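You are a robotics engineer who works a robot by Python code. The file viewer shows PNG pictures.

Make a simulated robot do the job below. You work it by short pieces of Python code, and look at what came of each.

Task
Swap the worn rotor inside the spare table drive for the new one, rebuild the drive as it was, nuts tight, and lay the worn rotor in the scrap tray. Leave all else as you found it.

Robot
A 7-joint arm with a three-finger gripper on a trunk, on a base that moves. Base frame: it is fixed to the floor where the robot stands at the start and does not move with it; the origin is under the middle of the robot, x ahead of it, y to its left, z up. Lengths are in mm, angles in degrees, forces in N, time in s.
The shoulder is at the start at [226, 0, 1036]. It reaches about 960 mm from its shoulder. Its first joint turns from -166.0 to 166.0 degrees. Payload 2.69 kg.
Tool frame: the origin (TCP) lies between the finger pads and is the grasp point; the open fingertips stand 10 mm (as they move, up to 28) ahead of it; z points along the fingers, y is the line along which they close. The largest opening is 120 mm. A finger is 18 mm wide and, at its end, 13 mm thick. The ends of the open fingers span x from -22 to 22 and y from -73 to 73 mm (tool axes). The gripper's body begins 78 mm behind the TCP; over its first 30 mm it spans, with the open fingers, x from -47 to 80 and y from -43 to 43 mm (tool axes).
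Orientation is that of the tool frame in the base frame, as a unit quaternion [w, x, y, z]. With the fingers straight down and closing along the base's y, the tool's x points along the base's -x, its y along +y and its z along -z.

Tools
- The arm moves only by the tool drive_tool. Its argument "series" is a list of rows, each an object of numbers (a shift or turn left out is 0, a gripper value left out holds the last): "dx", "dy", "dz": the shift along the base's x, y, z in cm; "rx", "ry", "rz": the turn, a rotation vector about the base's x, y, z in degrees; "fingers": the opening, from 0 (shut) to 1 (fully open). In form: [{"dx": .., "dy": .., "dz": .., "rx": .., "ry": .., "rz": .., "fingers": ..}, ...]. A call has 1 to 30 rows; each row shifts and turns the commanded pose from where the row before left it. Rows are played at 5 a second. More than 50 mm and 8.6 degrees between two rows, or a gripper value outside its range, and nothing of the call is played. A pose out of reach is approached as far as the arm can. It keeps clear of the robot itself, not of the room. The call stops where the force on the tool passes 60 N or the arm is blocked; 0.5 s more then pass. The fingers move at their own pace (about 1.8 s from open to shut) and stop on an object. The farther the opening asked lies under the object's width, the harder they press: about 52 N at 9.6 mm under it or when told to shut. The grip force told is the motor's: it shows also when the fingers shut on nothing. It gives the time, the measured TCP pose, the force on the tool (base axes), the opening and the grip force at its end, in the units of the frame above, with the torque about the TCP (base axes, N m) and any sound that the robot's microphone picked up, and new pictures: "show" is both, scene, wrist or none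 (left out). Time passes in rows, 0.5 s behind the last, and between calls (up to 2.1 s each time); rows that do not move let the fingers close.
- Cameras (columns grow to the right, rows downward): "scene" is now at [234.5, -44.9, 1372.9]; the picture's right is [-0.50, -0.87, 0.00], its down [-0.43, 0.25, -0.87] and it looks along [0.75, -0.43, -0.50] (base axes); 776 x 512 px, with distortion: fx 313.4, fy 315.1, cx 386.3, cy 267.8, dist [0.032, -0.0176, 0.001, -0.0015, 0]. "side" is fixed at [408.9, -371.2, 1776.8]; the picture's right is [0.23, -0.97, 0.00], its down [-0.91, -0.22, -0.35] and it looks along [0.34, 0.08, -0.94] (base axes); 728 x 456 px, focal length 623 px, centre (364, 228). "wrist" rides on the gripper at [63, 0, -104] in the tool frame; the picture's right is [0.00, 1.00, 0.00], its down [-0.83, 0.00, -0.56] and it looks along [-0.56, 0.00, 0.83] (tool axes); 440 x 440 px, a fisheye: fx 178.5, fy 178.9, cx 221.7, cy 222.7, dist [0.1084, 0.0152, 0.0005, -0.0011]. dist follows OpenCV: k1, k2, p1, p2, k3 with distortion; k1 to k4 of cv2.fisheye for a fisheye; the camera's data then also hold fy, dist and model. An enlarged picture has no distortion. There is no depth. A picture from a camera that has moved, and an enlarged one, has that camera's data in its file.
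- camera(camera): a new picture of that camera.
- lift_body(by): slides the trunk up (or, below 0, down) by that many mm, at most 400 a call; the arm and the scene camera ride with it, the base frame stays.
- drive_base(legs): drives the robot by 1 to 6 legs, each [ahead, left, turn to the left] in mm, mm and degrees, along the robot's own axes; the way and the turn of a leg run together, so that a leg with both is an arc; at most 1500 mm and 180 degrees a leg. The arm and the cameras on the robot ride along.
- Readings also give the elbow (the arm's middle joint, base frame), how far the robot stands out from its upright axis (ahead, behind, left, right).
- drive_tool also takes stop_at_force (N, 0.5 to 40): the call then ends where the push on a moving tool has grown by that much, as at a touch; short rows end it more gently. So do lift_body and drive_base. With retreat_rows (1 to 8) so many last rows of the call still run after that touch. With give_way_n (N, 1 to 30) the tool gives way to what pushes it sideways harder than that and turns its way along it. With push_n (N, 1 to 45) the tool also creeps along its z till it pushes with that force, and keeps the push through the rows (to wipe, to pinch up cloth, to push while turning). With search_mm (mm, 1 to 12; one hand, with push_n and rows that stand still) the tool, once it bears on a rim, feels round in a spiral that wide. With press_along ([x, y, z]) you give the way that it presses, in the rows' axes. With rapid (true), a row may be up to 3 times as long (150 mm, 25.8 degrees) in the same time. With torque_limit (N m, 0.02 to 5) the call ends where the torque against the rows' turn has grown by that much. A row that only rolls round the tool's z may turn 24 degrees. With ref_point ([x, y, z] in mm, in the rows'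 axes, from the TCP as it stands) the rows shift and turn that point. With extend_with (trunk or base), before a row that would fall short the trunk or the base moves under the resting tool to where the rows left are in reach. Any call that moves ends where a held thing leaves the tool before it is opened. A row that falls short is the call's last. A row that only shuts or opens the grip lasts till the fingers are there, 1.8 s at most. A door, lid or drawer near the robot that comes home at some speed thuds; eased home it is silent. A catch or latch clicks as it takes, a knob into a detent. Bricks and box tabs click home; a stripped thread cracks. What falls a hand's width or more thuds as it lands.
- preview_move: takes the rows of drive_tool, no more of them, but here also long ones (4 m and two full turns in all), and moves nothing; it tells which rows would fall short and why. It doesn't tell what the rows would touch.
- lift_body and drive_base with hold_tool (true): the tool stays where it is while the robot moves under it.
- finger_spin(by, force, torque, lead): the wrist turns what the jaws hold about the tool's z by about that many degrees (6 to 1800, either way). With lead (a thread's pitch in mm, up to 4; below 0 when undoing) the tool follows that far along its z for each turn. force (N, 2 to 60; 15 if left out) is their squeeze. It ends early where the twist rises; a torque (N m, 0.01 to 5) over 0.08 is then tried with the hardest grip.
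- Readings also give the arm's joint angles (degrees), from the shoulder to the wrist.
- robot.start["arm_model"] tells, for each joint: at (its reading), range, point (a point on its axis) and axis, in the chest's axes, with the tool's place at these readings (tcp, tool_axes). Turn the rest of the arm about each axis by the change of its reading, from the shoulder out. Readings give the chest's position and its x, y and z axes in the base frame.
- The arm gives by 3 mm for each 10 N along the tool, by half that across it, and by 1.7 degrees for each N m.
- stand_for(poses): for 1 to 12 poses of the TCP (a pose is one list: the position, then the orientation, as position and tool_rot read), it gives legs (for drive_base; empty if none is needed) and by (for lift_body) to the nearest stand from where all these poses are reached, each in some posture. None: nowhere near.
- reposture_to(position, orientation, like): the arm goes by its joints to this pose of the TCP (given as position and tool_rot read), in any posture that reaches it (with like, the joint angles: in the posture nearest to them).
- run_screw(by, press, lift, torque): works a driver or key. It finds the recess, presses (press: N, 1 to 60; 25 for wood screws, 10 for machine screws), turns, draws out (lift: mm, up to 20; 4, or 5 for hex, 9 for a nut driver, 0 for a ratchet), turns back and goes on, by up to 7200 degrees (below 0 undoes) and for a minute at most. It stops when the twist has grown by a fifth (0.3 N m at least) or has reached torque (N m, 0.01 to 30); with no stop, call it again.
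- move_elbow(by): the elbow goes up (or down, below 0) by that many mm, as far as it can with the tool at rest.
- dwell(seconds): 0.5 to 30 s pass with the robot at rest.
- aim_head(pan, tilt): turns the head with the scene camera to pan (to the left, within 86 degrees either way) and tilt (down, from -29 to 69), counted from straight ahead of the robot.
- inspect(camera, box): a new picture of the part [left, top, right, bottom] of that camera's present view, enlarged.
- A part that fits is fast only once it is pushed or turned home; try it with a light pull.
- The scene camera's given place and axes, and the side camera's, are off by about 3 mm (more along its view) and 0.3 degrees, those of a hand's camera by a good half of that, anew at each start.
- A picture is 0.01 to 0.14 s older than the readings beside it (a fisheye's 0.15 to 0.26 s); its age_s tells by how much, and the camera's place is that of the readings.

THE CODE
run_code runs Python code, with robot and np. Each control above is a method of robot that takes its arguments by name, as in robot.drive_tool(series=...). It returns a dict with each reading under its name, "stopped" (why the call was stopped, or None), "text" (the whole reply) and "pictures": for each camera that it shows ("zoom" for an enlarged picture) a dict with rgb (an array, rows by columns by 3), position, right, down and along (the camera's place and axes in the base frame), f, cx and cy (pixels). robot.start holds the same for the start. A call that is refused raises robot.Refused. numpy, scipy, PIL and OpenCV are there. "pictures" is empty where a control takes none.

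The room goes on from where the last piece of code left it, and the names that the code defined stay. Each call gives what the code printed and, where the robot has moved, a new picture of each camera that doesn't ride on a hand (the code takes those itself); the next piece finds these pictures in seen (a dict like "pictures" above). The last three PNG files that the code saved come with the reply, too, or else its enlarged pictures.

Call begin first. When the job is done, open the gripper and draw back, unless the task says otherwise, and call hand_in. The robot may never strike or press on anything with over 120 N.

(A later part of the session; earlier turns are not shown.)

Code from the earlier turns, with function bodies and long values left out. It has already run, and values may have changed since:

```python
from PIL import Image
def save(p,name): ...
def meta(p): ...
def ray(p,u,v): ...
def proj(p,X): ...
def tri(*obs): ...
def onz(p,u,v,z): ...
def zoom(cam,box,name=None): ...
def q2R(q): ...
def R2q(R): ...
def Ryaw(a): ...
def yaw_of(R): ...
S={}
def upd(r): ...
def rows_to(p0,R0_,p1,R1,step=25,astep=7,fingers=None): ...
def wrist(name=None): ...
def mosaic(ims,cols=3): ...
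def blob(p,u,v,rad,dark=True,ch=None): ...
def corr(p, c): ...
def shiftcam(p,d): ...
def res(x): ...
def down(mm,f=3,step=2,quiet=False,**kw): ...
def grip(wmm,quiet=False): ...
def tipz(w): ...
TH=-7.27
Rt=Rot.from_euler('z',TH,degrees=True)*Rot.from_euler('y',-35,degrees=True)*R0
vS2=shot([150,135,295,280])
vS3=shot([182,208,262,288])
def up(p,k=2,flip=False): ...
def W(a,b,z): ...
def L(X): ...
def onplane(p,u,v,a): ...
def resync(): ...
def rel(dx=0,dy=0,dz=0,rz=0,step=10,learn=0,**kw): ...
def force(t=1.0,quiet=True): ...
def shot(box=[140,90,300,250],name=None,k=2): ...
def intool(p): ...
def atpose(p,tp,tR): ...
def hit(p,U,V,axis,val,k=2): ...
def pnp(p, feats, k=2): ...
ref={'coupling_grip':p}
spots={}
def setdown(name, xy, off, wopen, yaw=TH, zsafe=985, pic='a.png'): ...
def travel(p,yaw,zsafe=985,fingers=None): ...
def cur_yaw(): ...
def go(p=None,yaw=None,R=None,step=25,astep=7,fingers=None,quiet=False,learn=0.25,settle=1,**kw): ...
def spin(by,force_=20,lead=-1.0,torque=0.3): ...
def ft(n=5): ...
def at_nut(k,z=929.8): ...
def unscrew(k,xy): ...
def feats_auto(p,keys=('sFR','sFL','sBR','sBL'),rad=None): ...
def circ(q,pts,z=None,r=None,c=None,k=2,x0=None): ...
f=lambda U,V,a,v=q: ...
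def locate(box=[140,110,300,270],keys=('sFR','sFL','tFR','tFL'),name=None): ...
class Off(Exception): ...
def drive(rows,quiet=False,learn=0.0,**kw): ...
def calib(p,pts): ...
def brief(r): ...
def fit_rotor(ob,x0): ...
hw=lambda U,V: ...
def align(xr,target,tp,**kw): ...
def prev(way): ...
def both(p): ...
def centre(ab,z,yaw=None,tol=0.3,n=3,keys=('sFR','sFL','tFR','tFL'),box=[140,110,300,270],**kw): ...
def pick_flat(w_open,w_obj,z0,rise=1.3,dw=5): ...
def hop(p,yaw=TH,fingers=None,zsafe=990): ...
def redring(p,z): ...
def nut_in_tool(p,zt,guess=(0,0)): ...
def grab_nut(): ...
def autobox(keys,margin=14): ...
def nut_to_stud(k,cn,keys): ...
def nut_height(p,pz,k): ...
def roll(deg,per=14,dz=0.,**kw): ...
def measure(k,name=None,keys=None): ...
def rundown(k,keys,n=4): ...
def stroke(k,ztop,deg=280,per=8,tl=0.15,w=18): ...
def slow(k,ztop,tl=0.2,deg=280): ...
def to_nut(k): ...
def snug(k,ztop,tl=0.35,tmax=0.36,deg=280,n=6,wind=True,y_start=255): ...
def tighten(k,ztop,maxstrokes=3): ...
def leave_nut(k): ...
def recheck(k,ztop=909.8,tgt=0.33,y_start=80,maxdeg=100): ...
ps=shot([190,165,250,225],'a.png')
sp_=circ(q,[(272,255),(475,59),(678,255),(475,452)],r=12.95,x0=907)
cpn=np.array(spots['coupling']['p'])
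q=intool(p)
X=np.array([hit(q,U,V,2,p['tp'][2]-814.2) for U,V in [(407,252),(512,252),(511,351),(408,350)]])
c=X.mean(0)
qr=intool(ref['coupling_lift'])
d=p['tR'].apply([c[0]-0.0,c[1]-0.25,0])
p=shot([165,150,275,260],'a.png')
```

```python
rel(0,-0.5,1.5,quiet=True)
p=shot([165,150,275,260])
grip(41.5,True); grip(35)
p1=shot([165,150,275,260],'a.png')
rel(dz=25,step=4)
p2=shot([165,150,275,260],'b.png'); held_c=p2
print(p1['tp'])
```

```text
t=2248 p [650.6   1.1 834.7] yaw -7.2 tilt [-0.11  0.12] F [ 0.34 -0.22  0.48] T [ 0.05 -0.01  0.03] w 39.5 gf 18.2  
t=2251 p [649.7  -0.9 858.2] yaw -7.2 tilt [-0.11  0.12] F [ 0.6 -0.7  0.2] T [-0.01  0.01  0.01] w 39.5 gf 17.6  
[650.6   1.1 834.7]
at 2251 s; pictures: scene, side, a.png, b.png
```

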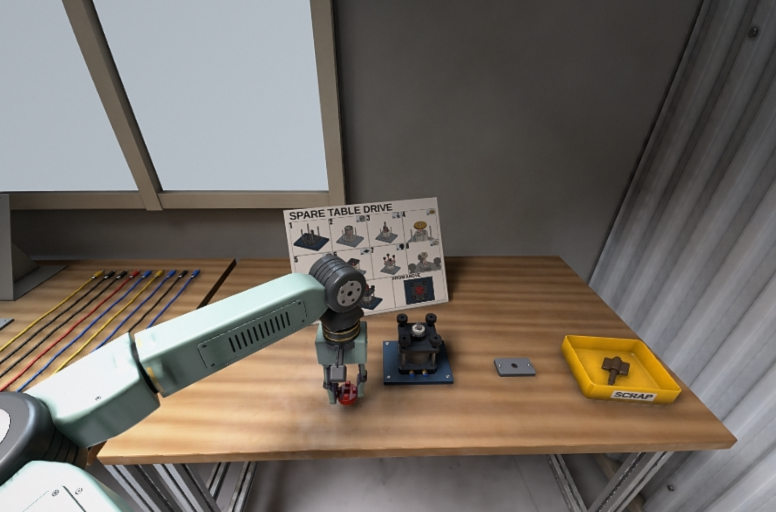

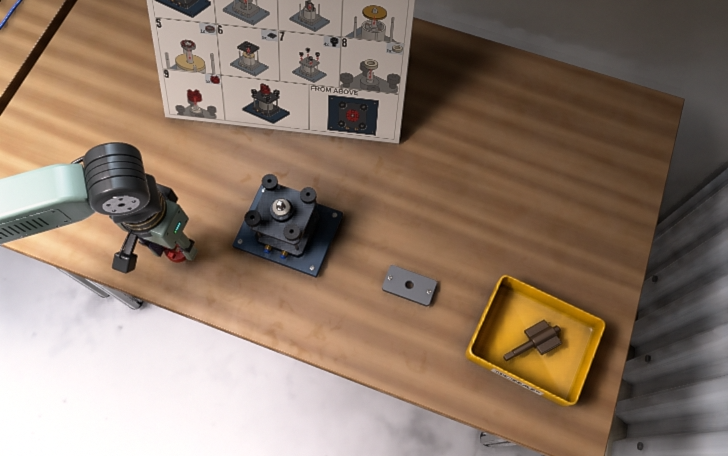

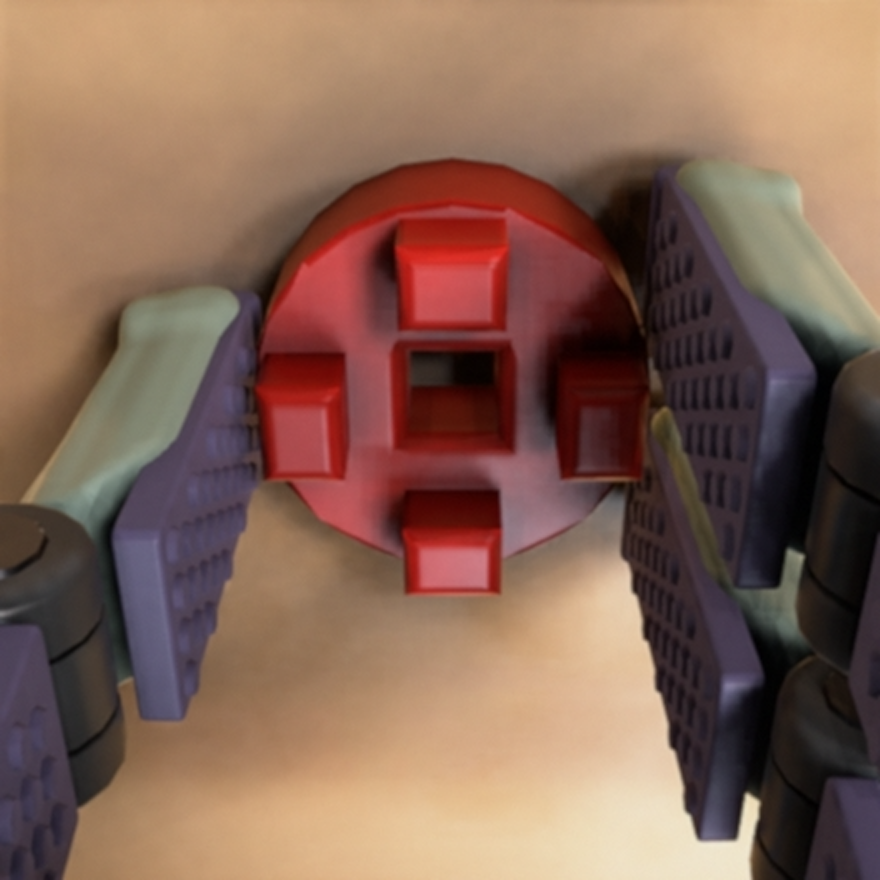

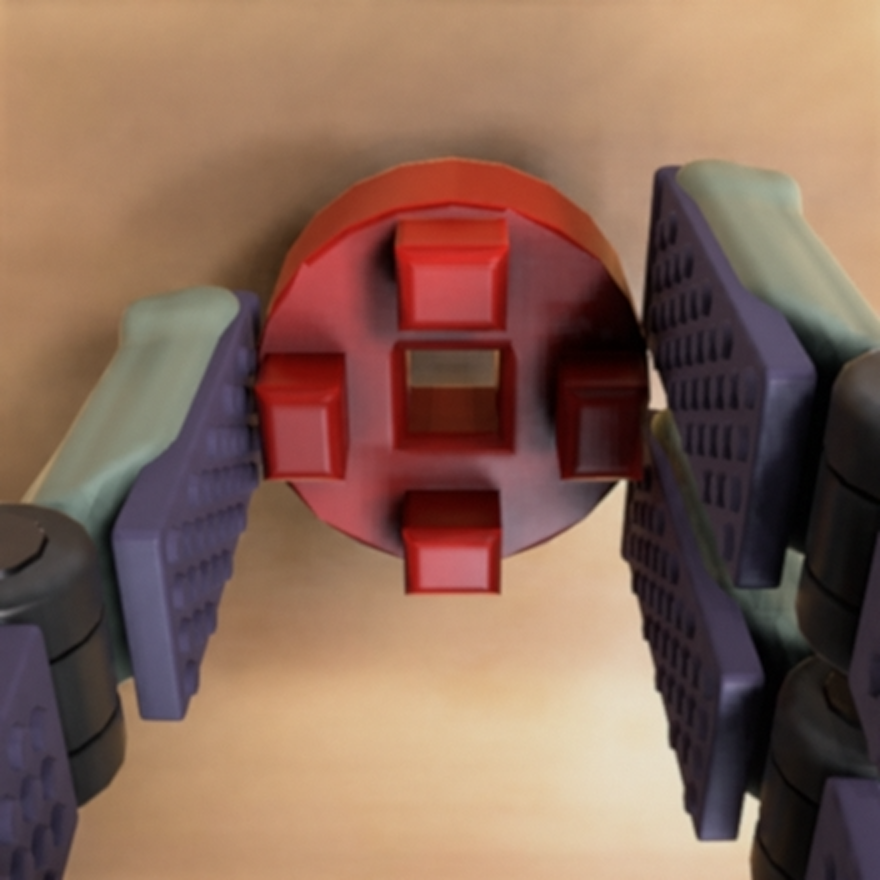

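```python
hop(W(0.8,-0.7,961),yaw=TH-0.7,zsafe=990)
p=centre((0.8,-0.7),960,keys=('sFR','sFL'),n=4,tol=0.35)
print((p['fR']*Ryaw(TH).inv()).as_rotvec(degrees=True))
pz=shot([165,150,275,260],'a.png')
```

```text
t=2258 p [ 732.1 -158.8  959.8] yaw -7.7 tilt [ 0.34 -0.02] F [ 0.3 -0.1  0.1] T [ 0.   -0.01 -0.02] w 39.5 gf 18.1  
seen [ -0.16  -1.55 960.3 ] err 0.05 read [  0.37  -0.14 960.  ] cmd [  0.71  -0.53 960.7 ] [(200, 114), (710, 111)]
seen [  0.8   -0.58 960.25] err 0.06 read [  0.29   0.45 960.5 ] cmd [  1.67   0.32 960.7 ] [(195, 109), (707, 107)]
[-0.04 -0.35 -0.43]
at 2260 s; pictures: scene, side, a.png
```

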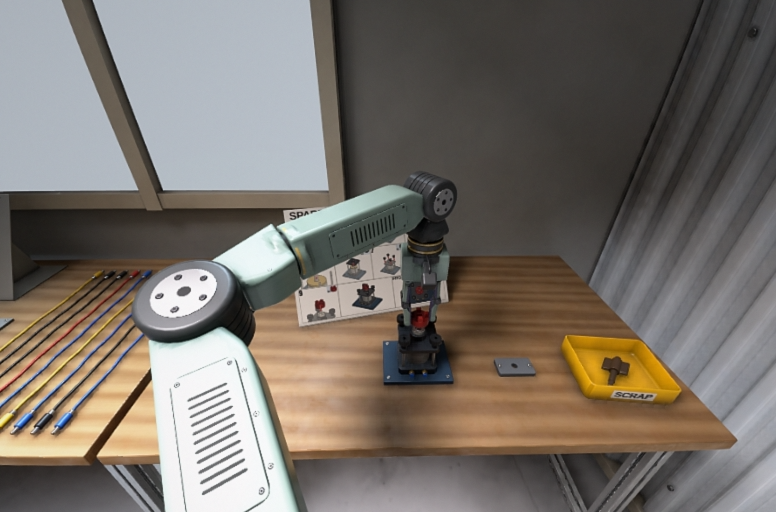

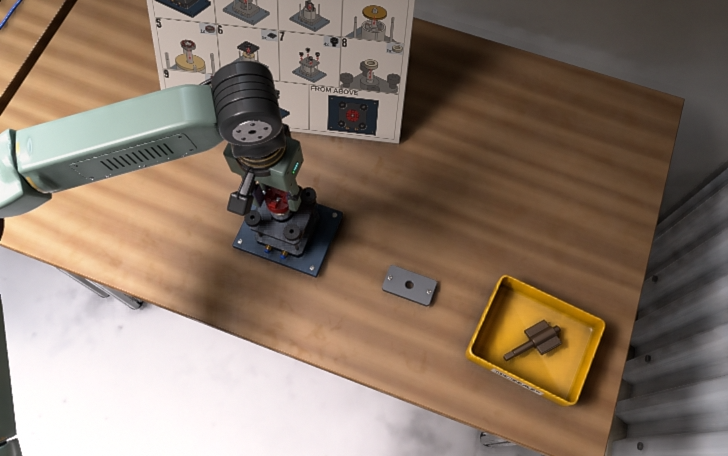

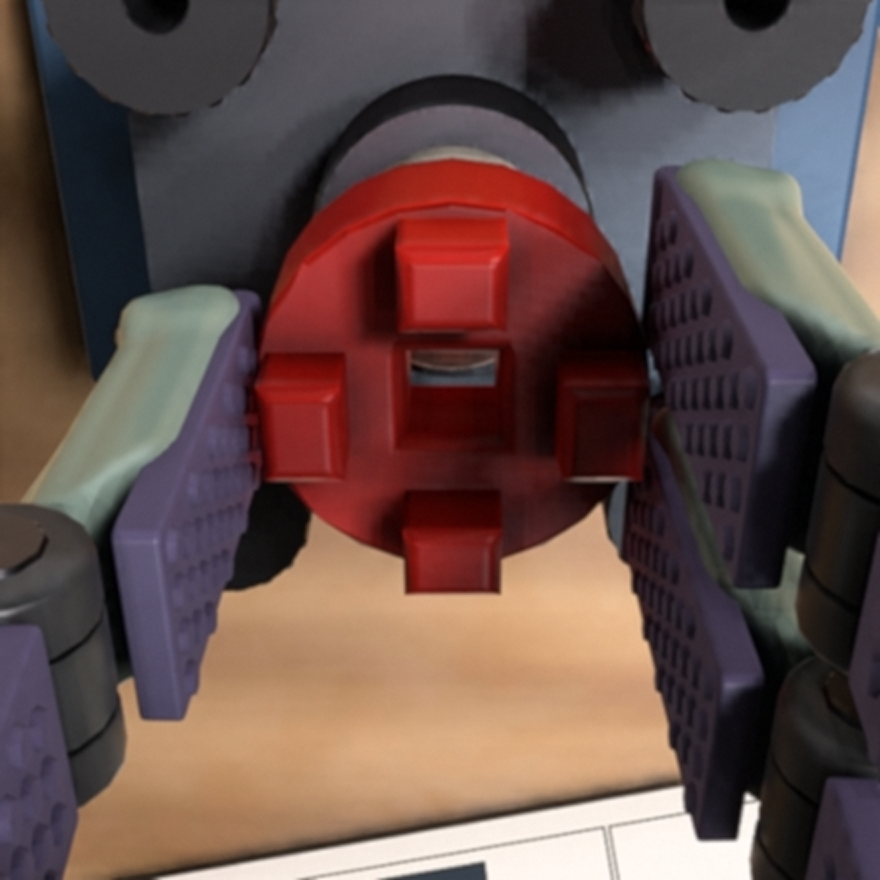

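```python
r=down(11,f=4,step=0.7)
p=locate(keys=('sFR','sFL'))
print(ft(2))
pz=shot([165,150,275,260],'a.png')
```

```text
t=2263 p [ 733.5 -159.1  949.4] yaw -7.7 tilt [ 0.34 -0.02] F [ 0.8  0.1 -0.5] T [0.01 0.05 0.  ] w 39.5 gf 17.7  
seen [  1.    -0.68 948.94] err 0.06 read [  1.88  -0.15 949.4 ] cmd [  1.67   0.32 949.7 ] [(183, 111), (719, 108)]
(array([-0.03, -0.01, -0.61]), array([-0.02,  0.01, -0.01]))
at 2265 s; pictures: scene, side, a.png
```

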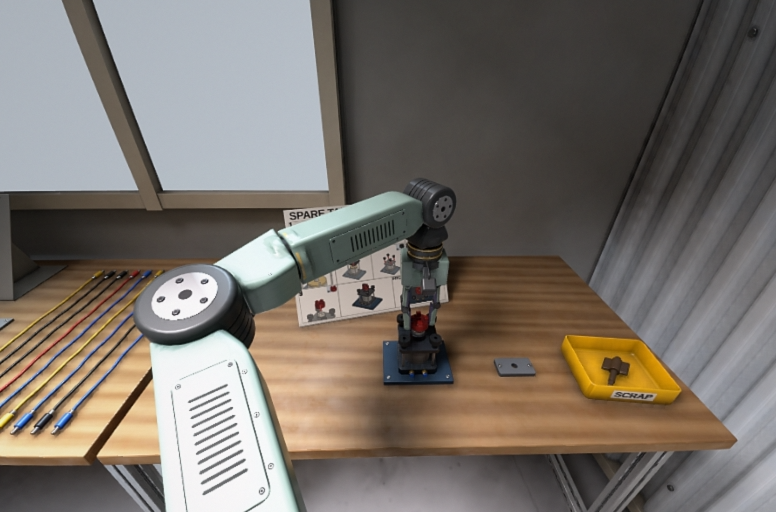

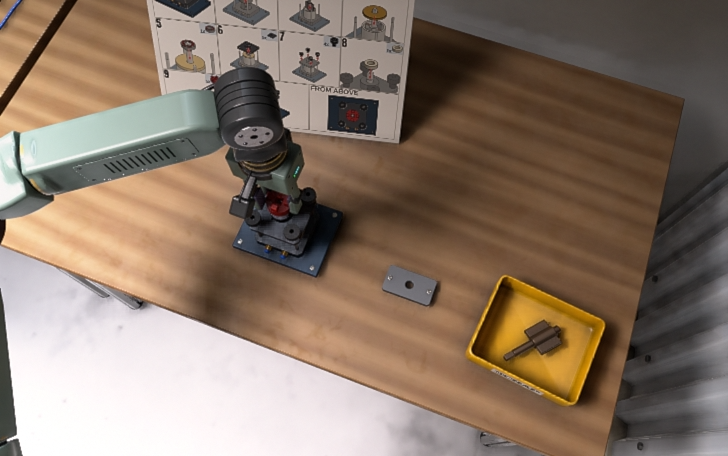

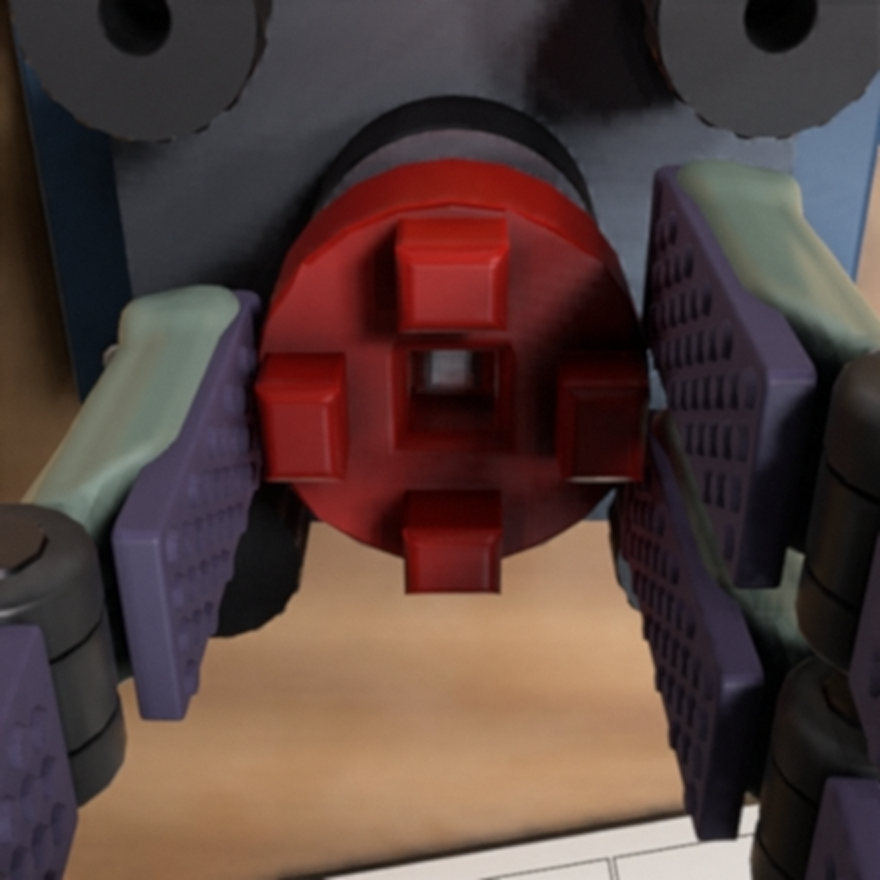

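```python
r=down(11,f=4,step=0.5)
p=locate(keys=('sFR','sFL'))
print(ft(2))
pz=shot([165,150,275,260],'a.png')
```

```text
t=2270 p [ 732.9 -158.9  940.7] yaw -7.7 tilt [ 0.34 -0.02] F [-0.1  0.2 -0.3] T [0.01 0.01 0.02] w 39.5 gf 17.6 STOP:stopped in row 22: the force on the tool changed by as much as was ask 
seen [  0.9   -0.84 940.77] err 0.04 read [  1.26  -0.03 940.7 ] cmd [  1.26  -0.03 940.7 ] [(175, 113), (729, 111)]
(array([-0.02,  0.33,  0.15]), array([-0.01, -0.01, -0.01]))
at 2272 s; pictures: scene, side, a.png
```

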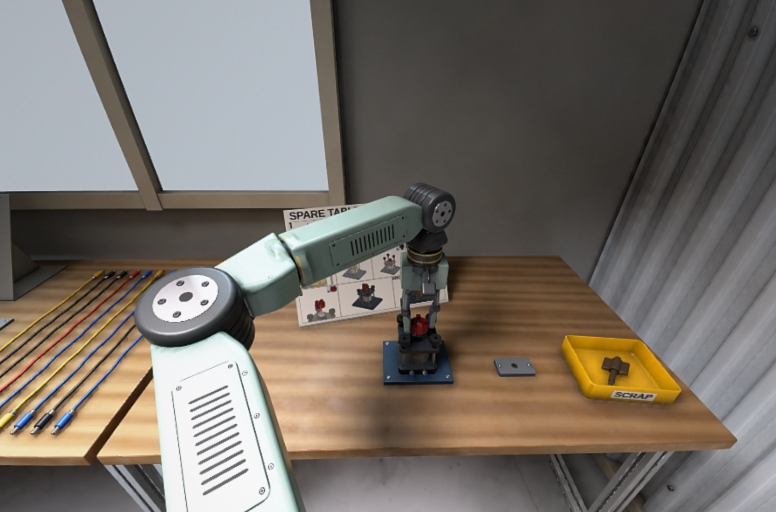

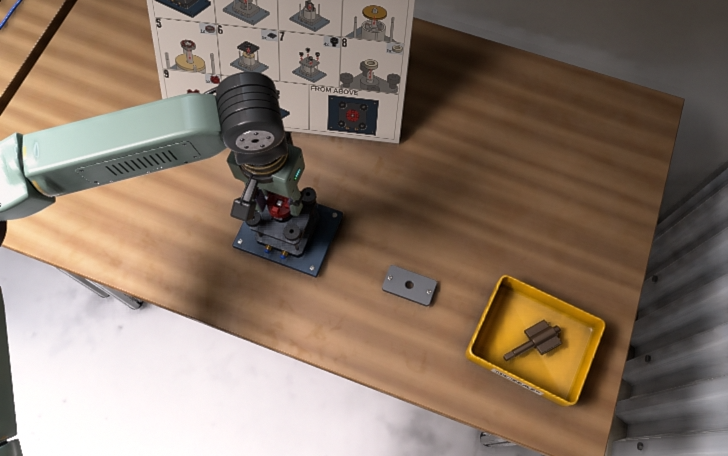

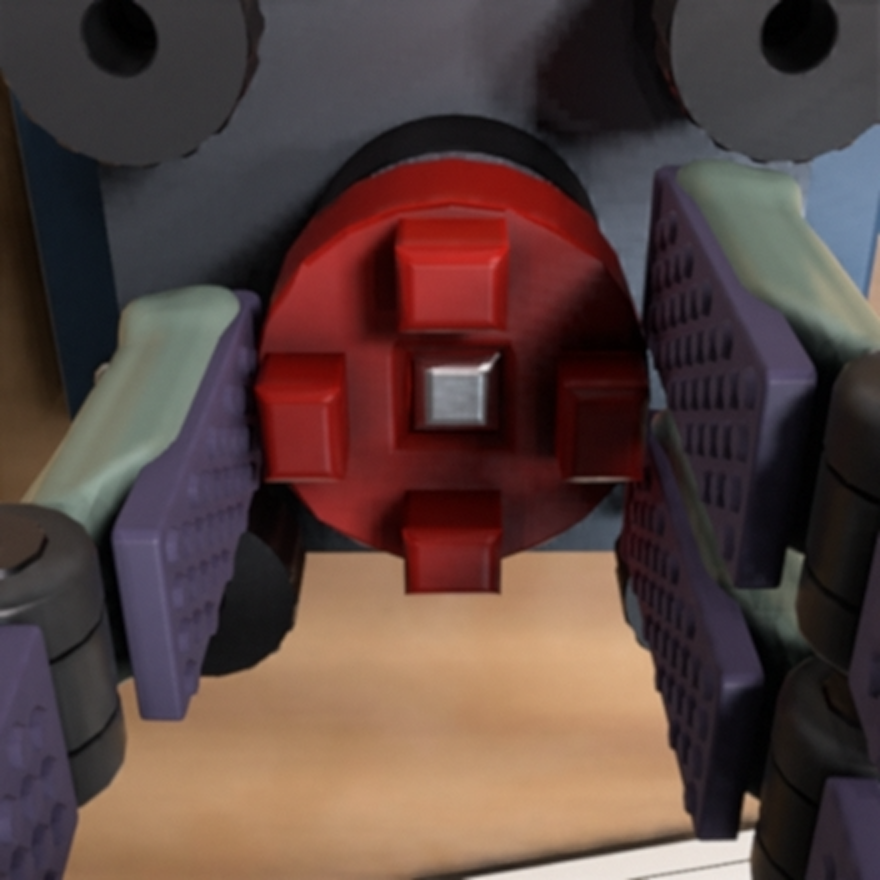

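```python
grip(42,True); grip(48)
pa=shot([165,150,275,260])
rel(dz=45,step=4,stop_at_force=4)
grip(120,True)
print(L(vS2['tp']) if 'tp' in vS2 else vS2.keys(), Rt.as_quat())
way=[([630,-146,990],Rt),([630,-146,960],Rt),([635,-146,900],Rt)]
rows=[]; p0=S['cp'].copy(); R_=S['cR']
for p1_,R1 in way: rows+=rows_to(p0,R_,p1_,R1,step=120,astep=40); p0=np.array(p1_,float); R_=R1
print(robot.preview_move(series=rows)['text'])
print(Rt.apply([0,0,1]),Rt.apply([1,0,0]))
Image.fromarray(up(pa)).save('a.png')
Image.fromarray(mosaic([vS2,vS3],2)).save('b.png')
```

```text
t=2275 p [ 732.9 -158.9  940.7] yaw -8.3 tilt [ 0.34 -0.02] F [ 0.   -0.02 -0.13] T [0.01 0.01 0.  ] w 47.7 gf 0.1  
t=2278 p [ 732.5 -158.4  987. ] yaw -8.3 tilt [ 0.34 -0.02] F [-0.3  0.2  0.3] T [0. 0. 0.] w 47.7 gf 0.0  
[-98.33  -0.13 899.3 ] [ 0.06  0.95 -0.02  0.3 ]
every row is in reach
[ 0.57 -0.07 -0.82] [-0.81  0.1  -0.57]
at 2280 s; pictures: scene, side, a.png, b.png
```

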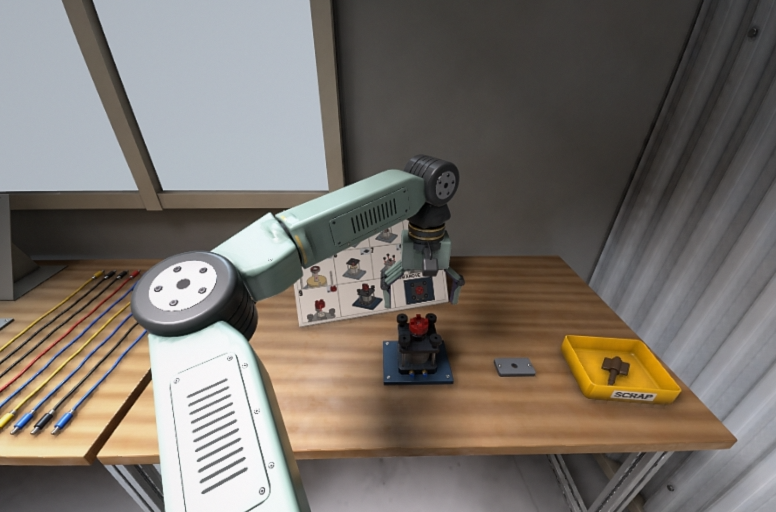

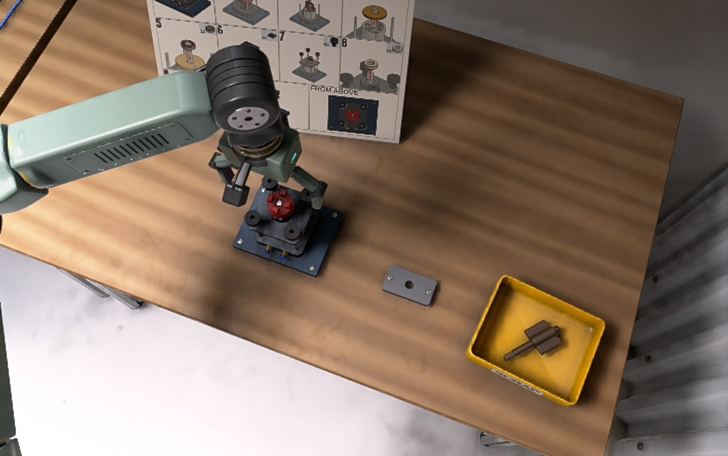

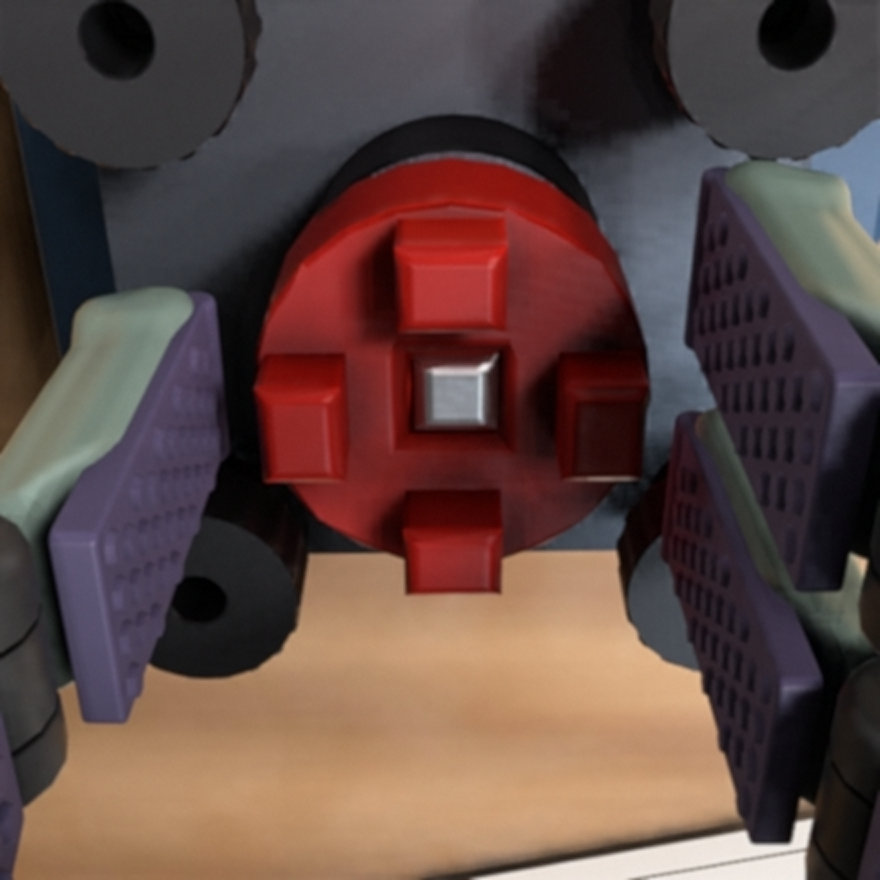

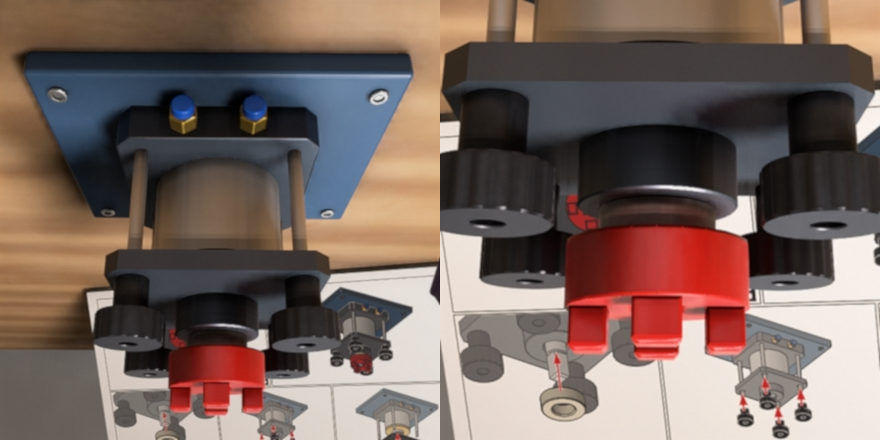

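```python
go([630,-146,990],yaw=TH,step=15,quiet=True)
go([630,-146,960],R=Rt,step=10,astep=5,quiet=True)
go([635,-146,900],R=Rt,step=6,stop_at_force=5)
n2=shot([150,135,295,280]); n3=shot([182,208,262,288])
M=mosaic([vS2['rgb'][::-1,::-1],n2['rgb'][::-1,::-1],vS3['rgb'][::-1,::-1],n3['rgb'][::-1,::-1]],2)
Image.fromarray(M).resize((1320,1320),Image.LANCZOS).save('a.png')
print(n3['tp'],vS3['tp'])
```

```text
t=2286 p [ 635.6 -147.1  900.7] yaw -7.2 tilt [32.49 -4.24] F [ 0.4  0.1 -0.2] T [ 0.   -0.04  0.03] w 120.0 gf 0.0  
[ 635.4 -147.   901. ] [ 634.1 -146.4  899.3]
at 2287 s; pictures: scene, side, a.png
```

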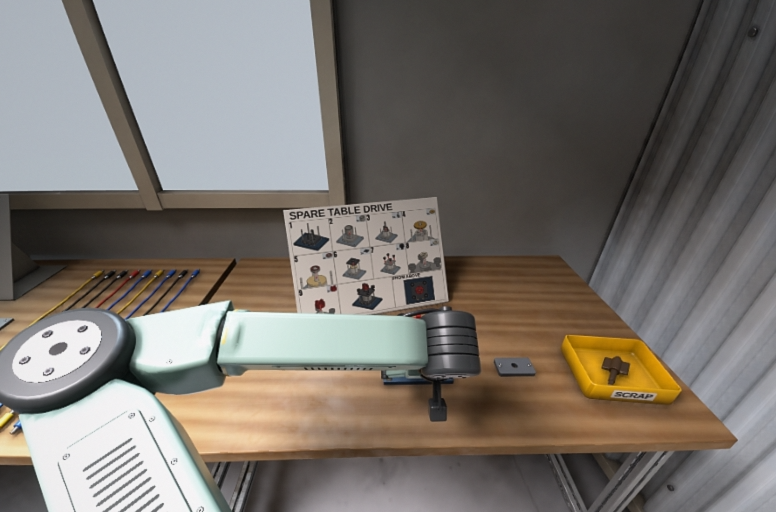

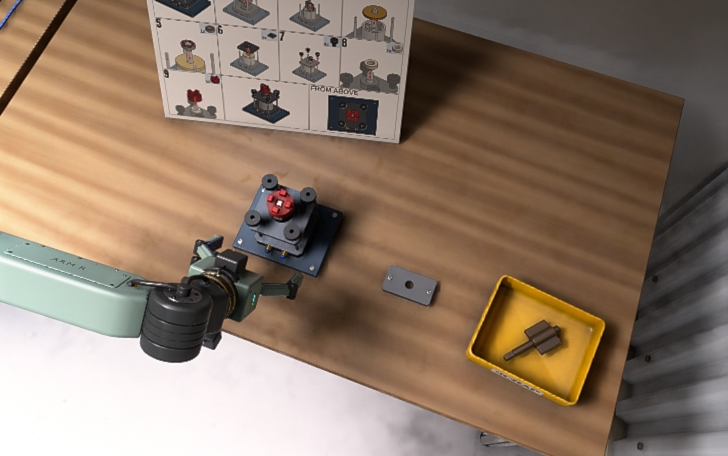

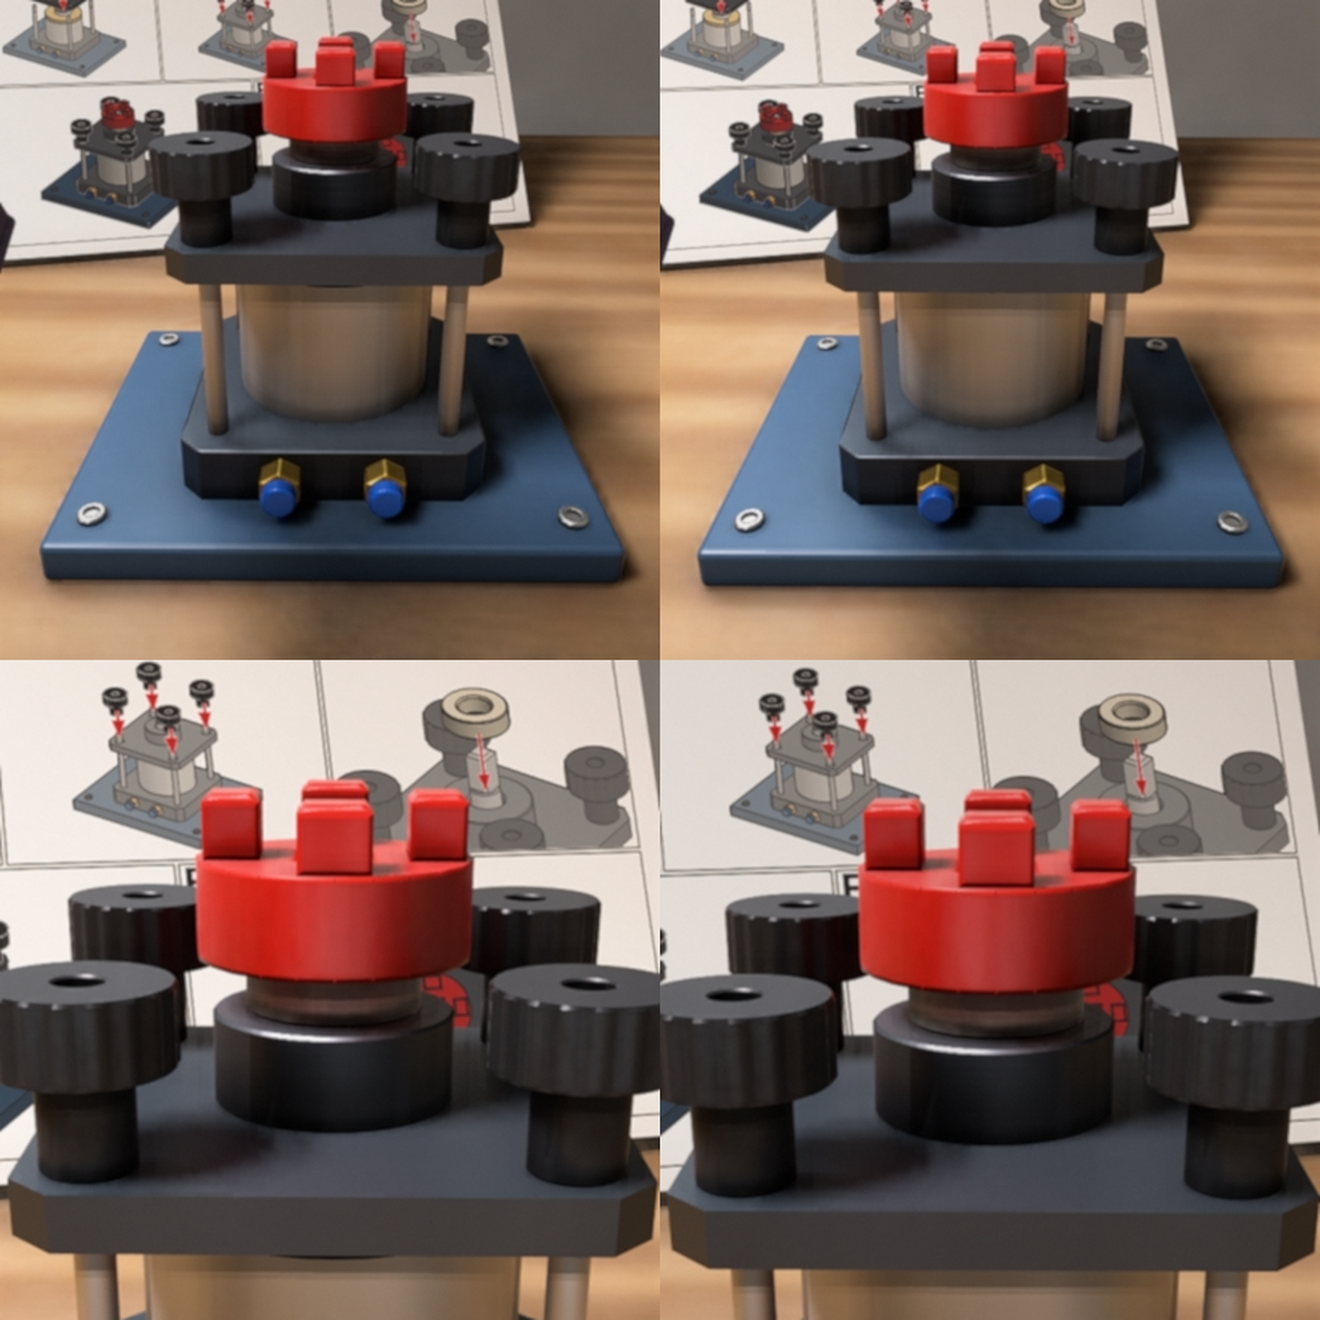

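```python
go([630,-146,960],R=Rt,step=8,quiet=True)
go([620,-140,1000],yaw=TH,step=10,astep=5,quiet=True)
hop([540,60,1040],yaw=TH,zsafe=1040)
print(robot.start['position'],robot.start['tool_rot'],list(robot.start['pictures'].keys()))
now=robot.camera(camera='side')['pictures']['side']
st=robot.start['pictures'].get('side')
if st is not None:
    Image.fromarray(mosaic([st,now],1)).save('a.png')
zoom('side',[455,265,625,415],'b.png')
zoom('scene',[380,300,460,390],'c.png')
print(S['r']['text'])
```

```text
t=2296 p [ 538.9   59.3 1038.9] yaw -7.6 tilt [-0.1   0.24] F [0.1 0.4 0.3] T [ 0.    0.01 -0.03] w 120.0 gf 0.1  
[453.4, -365.0, 1055.0] [0.0, 0.0, 1.0, -0.001] ['scene', 'wrist', 'side']
time: 2296.4
position: [538.9, 59.3, 1038.9]
tool_rot: [-0.001, 0.066, 0.998, 0.002]
contact_force: [0.1, 0.4, 0.3]
wrist_torque: [0.0, 0.01, -0.03]
grip_width: 120.0
grasp_force: 0.1
joint angles: [-78.9, 107.3, 56.9, 124.2, 56.1, 105.5, 132.2]
elbow: [321.3, 323.1, 1160.3]
joints allow a turn about the tool's z of: [40.0, -20.0]
trunk travel left (down, up): [-613.0, 0.0]
robot x, y, heading: [-1.3, -1.1, 0.0]
stands out: [590.0, 306.0, 397.0, 306.0]
chest position: [124.3, -2.5, 1034.7]
chest axes: [[1.0, -0.0037, 0.0], [0.0037, 1.0, 0.0], [0.0, 0.0, 1.0]]
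head pan, tilt: [-8.0, 32.1]
stops so far: 1, the hardest at 62 N
at 2296 s; pictures: scene, side, a.png, b.png, c.png
```

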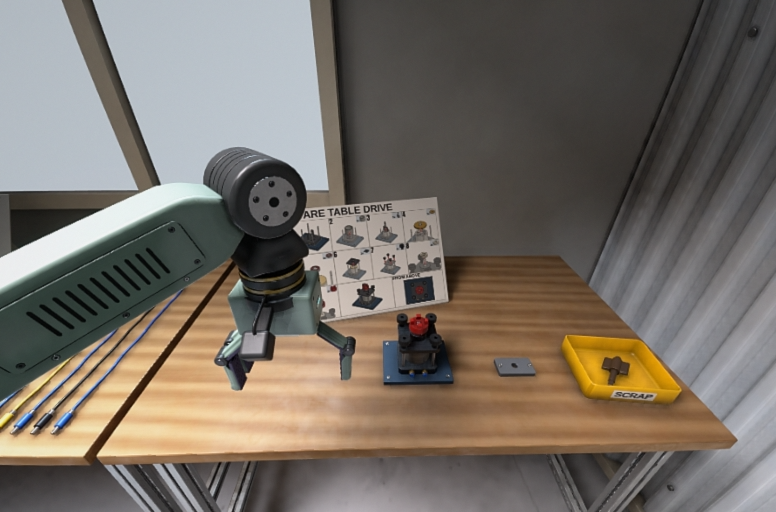

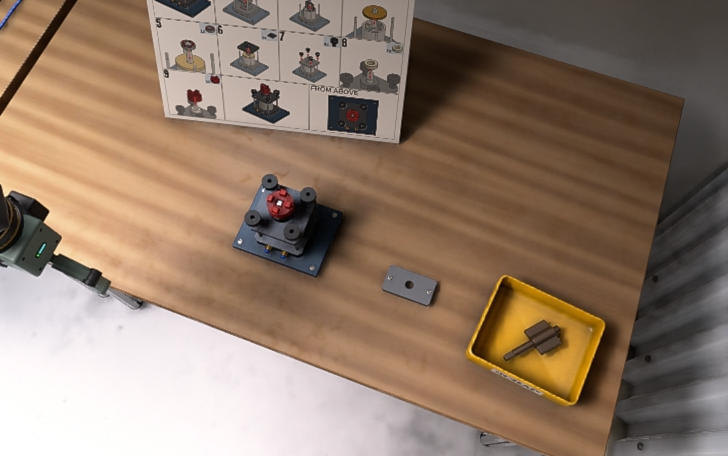

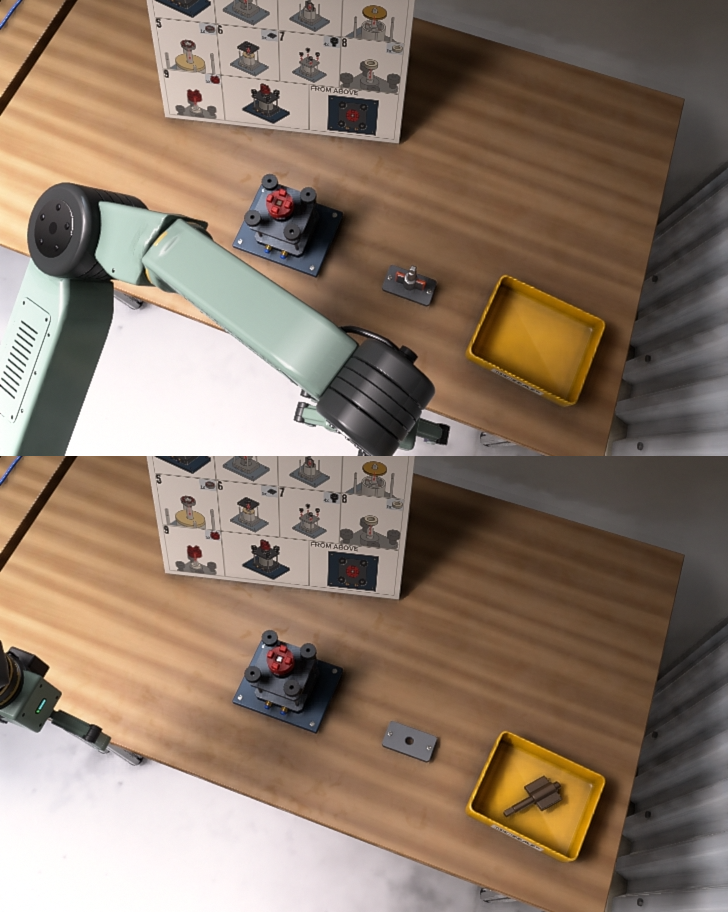

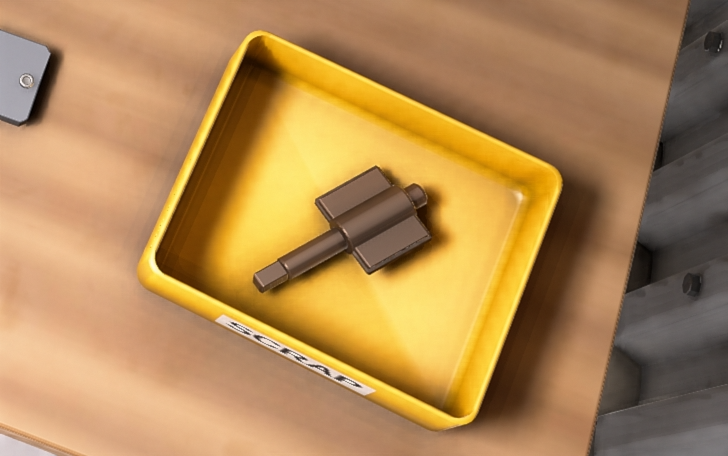

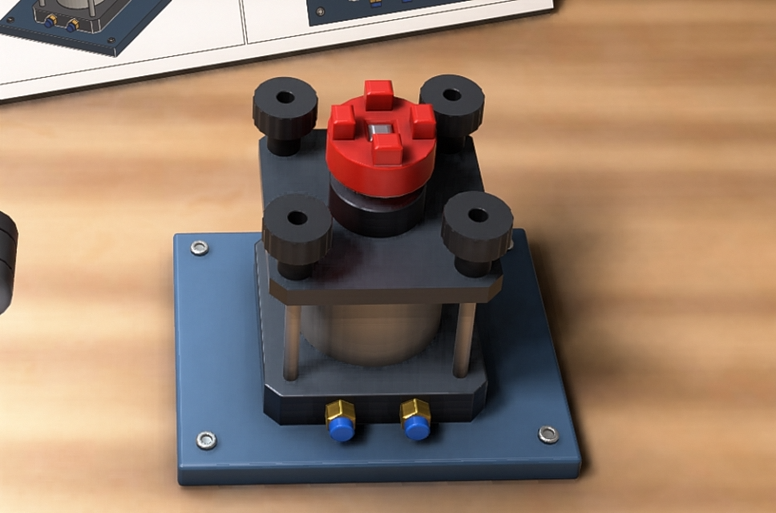

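Request:
hand_in()

```text
Handed in.
```

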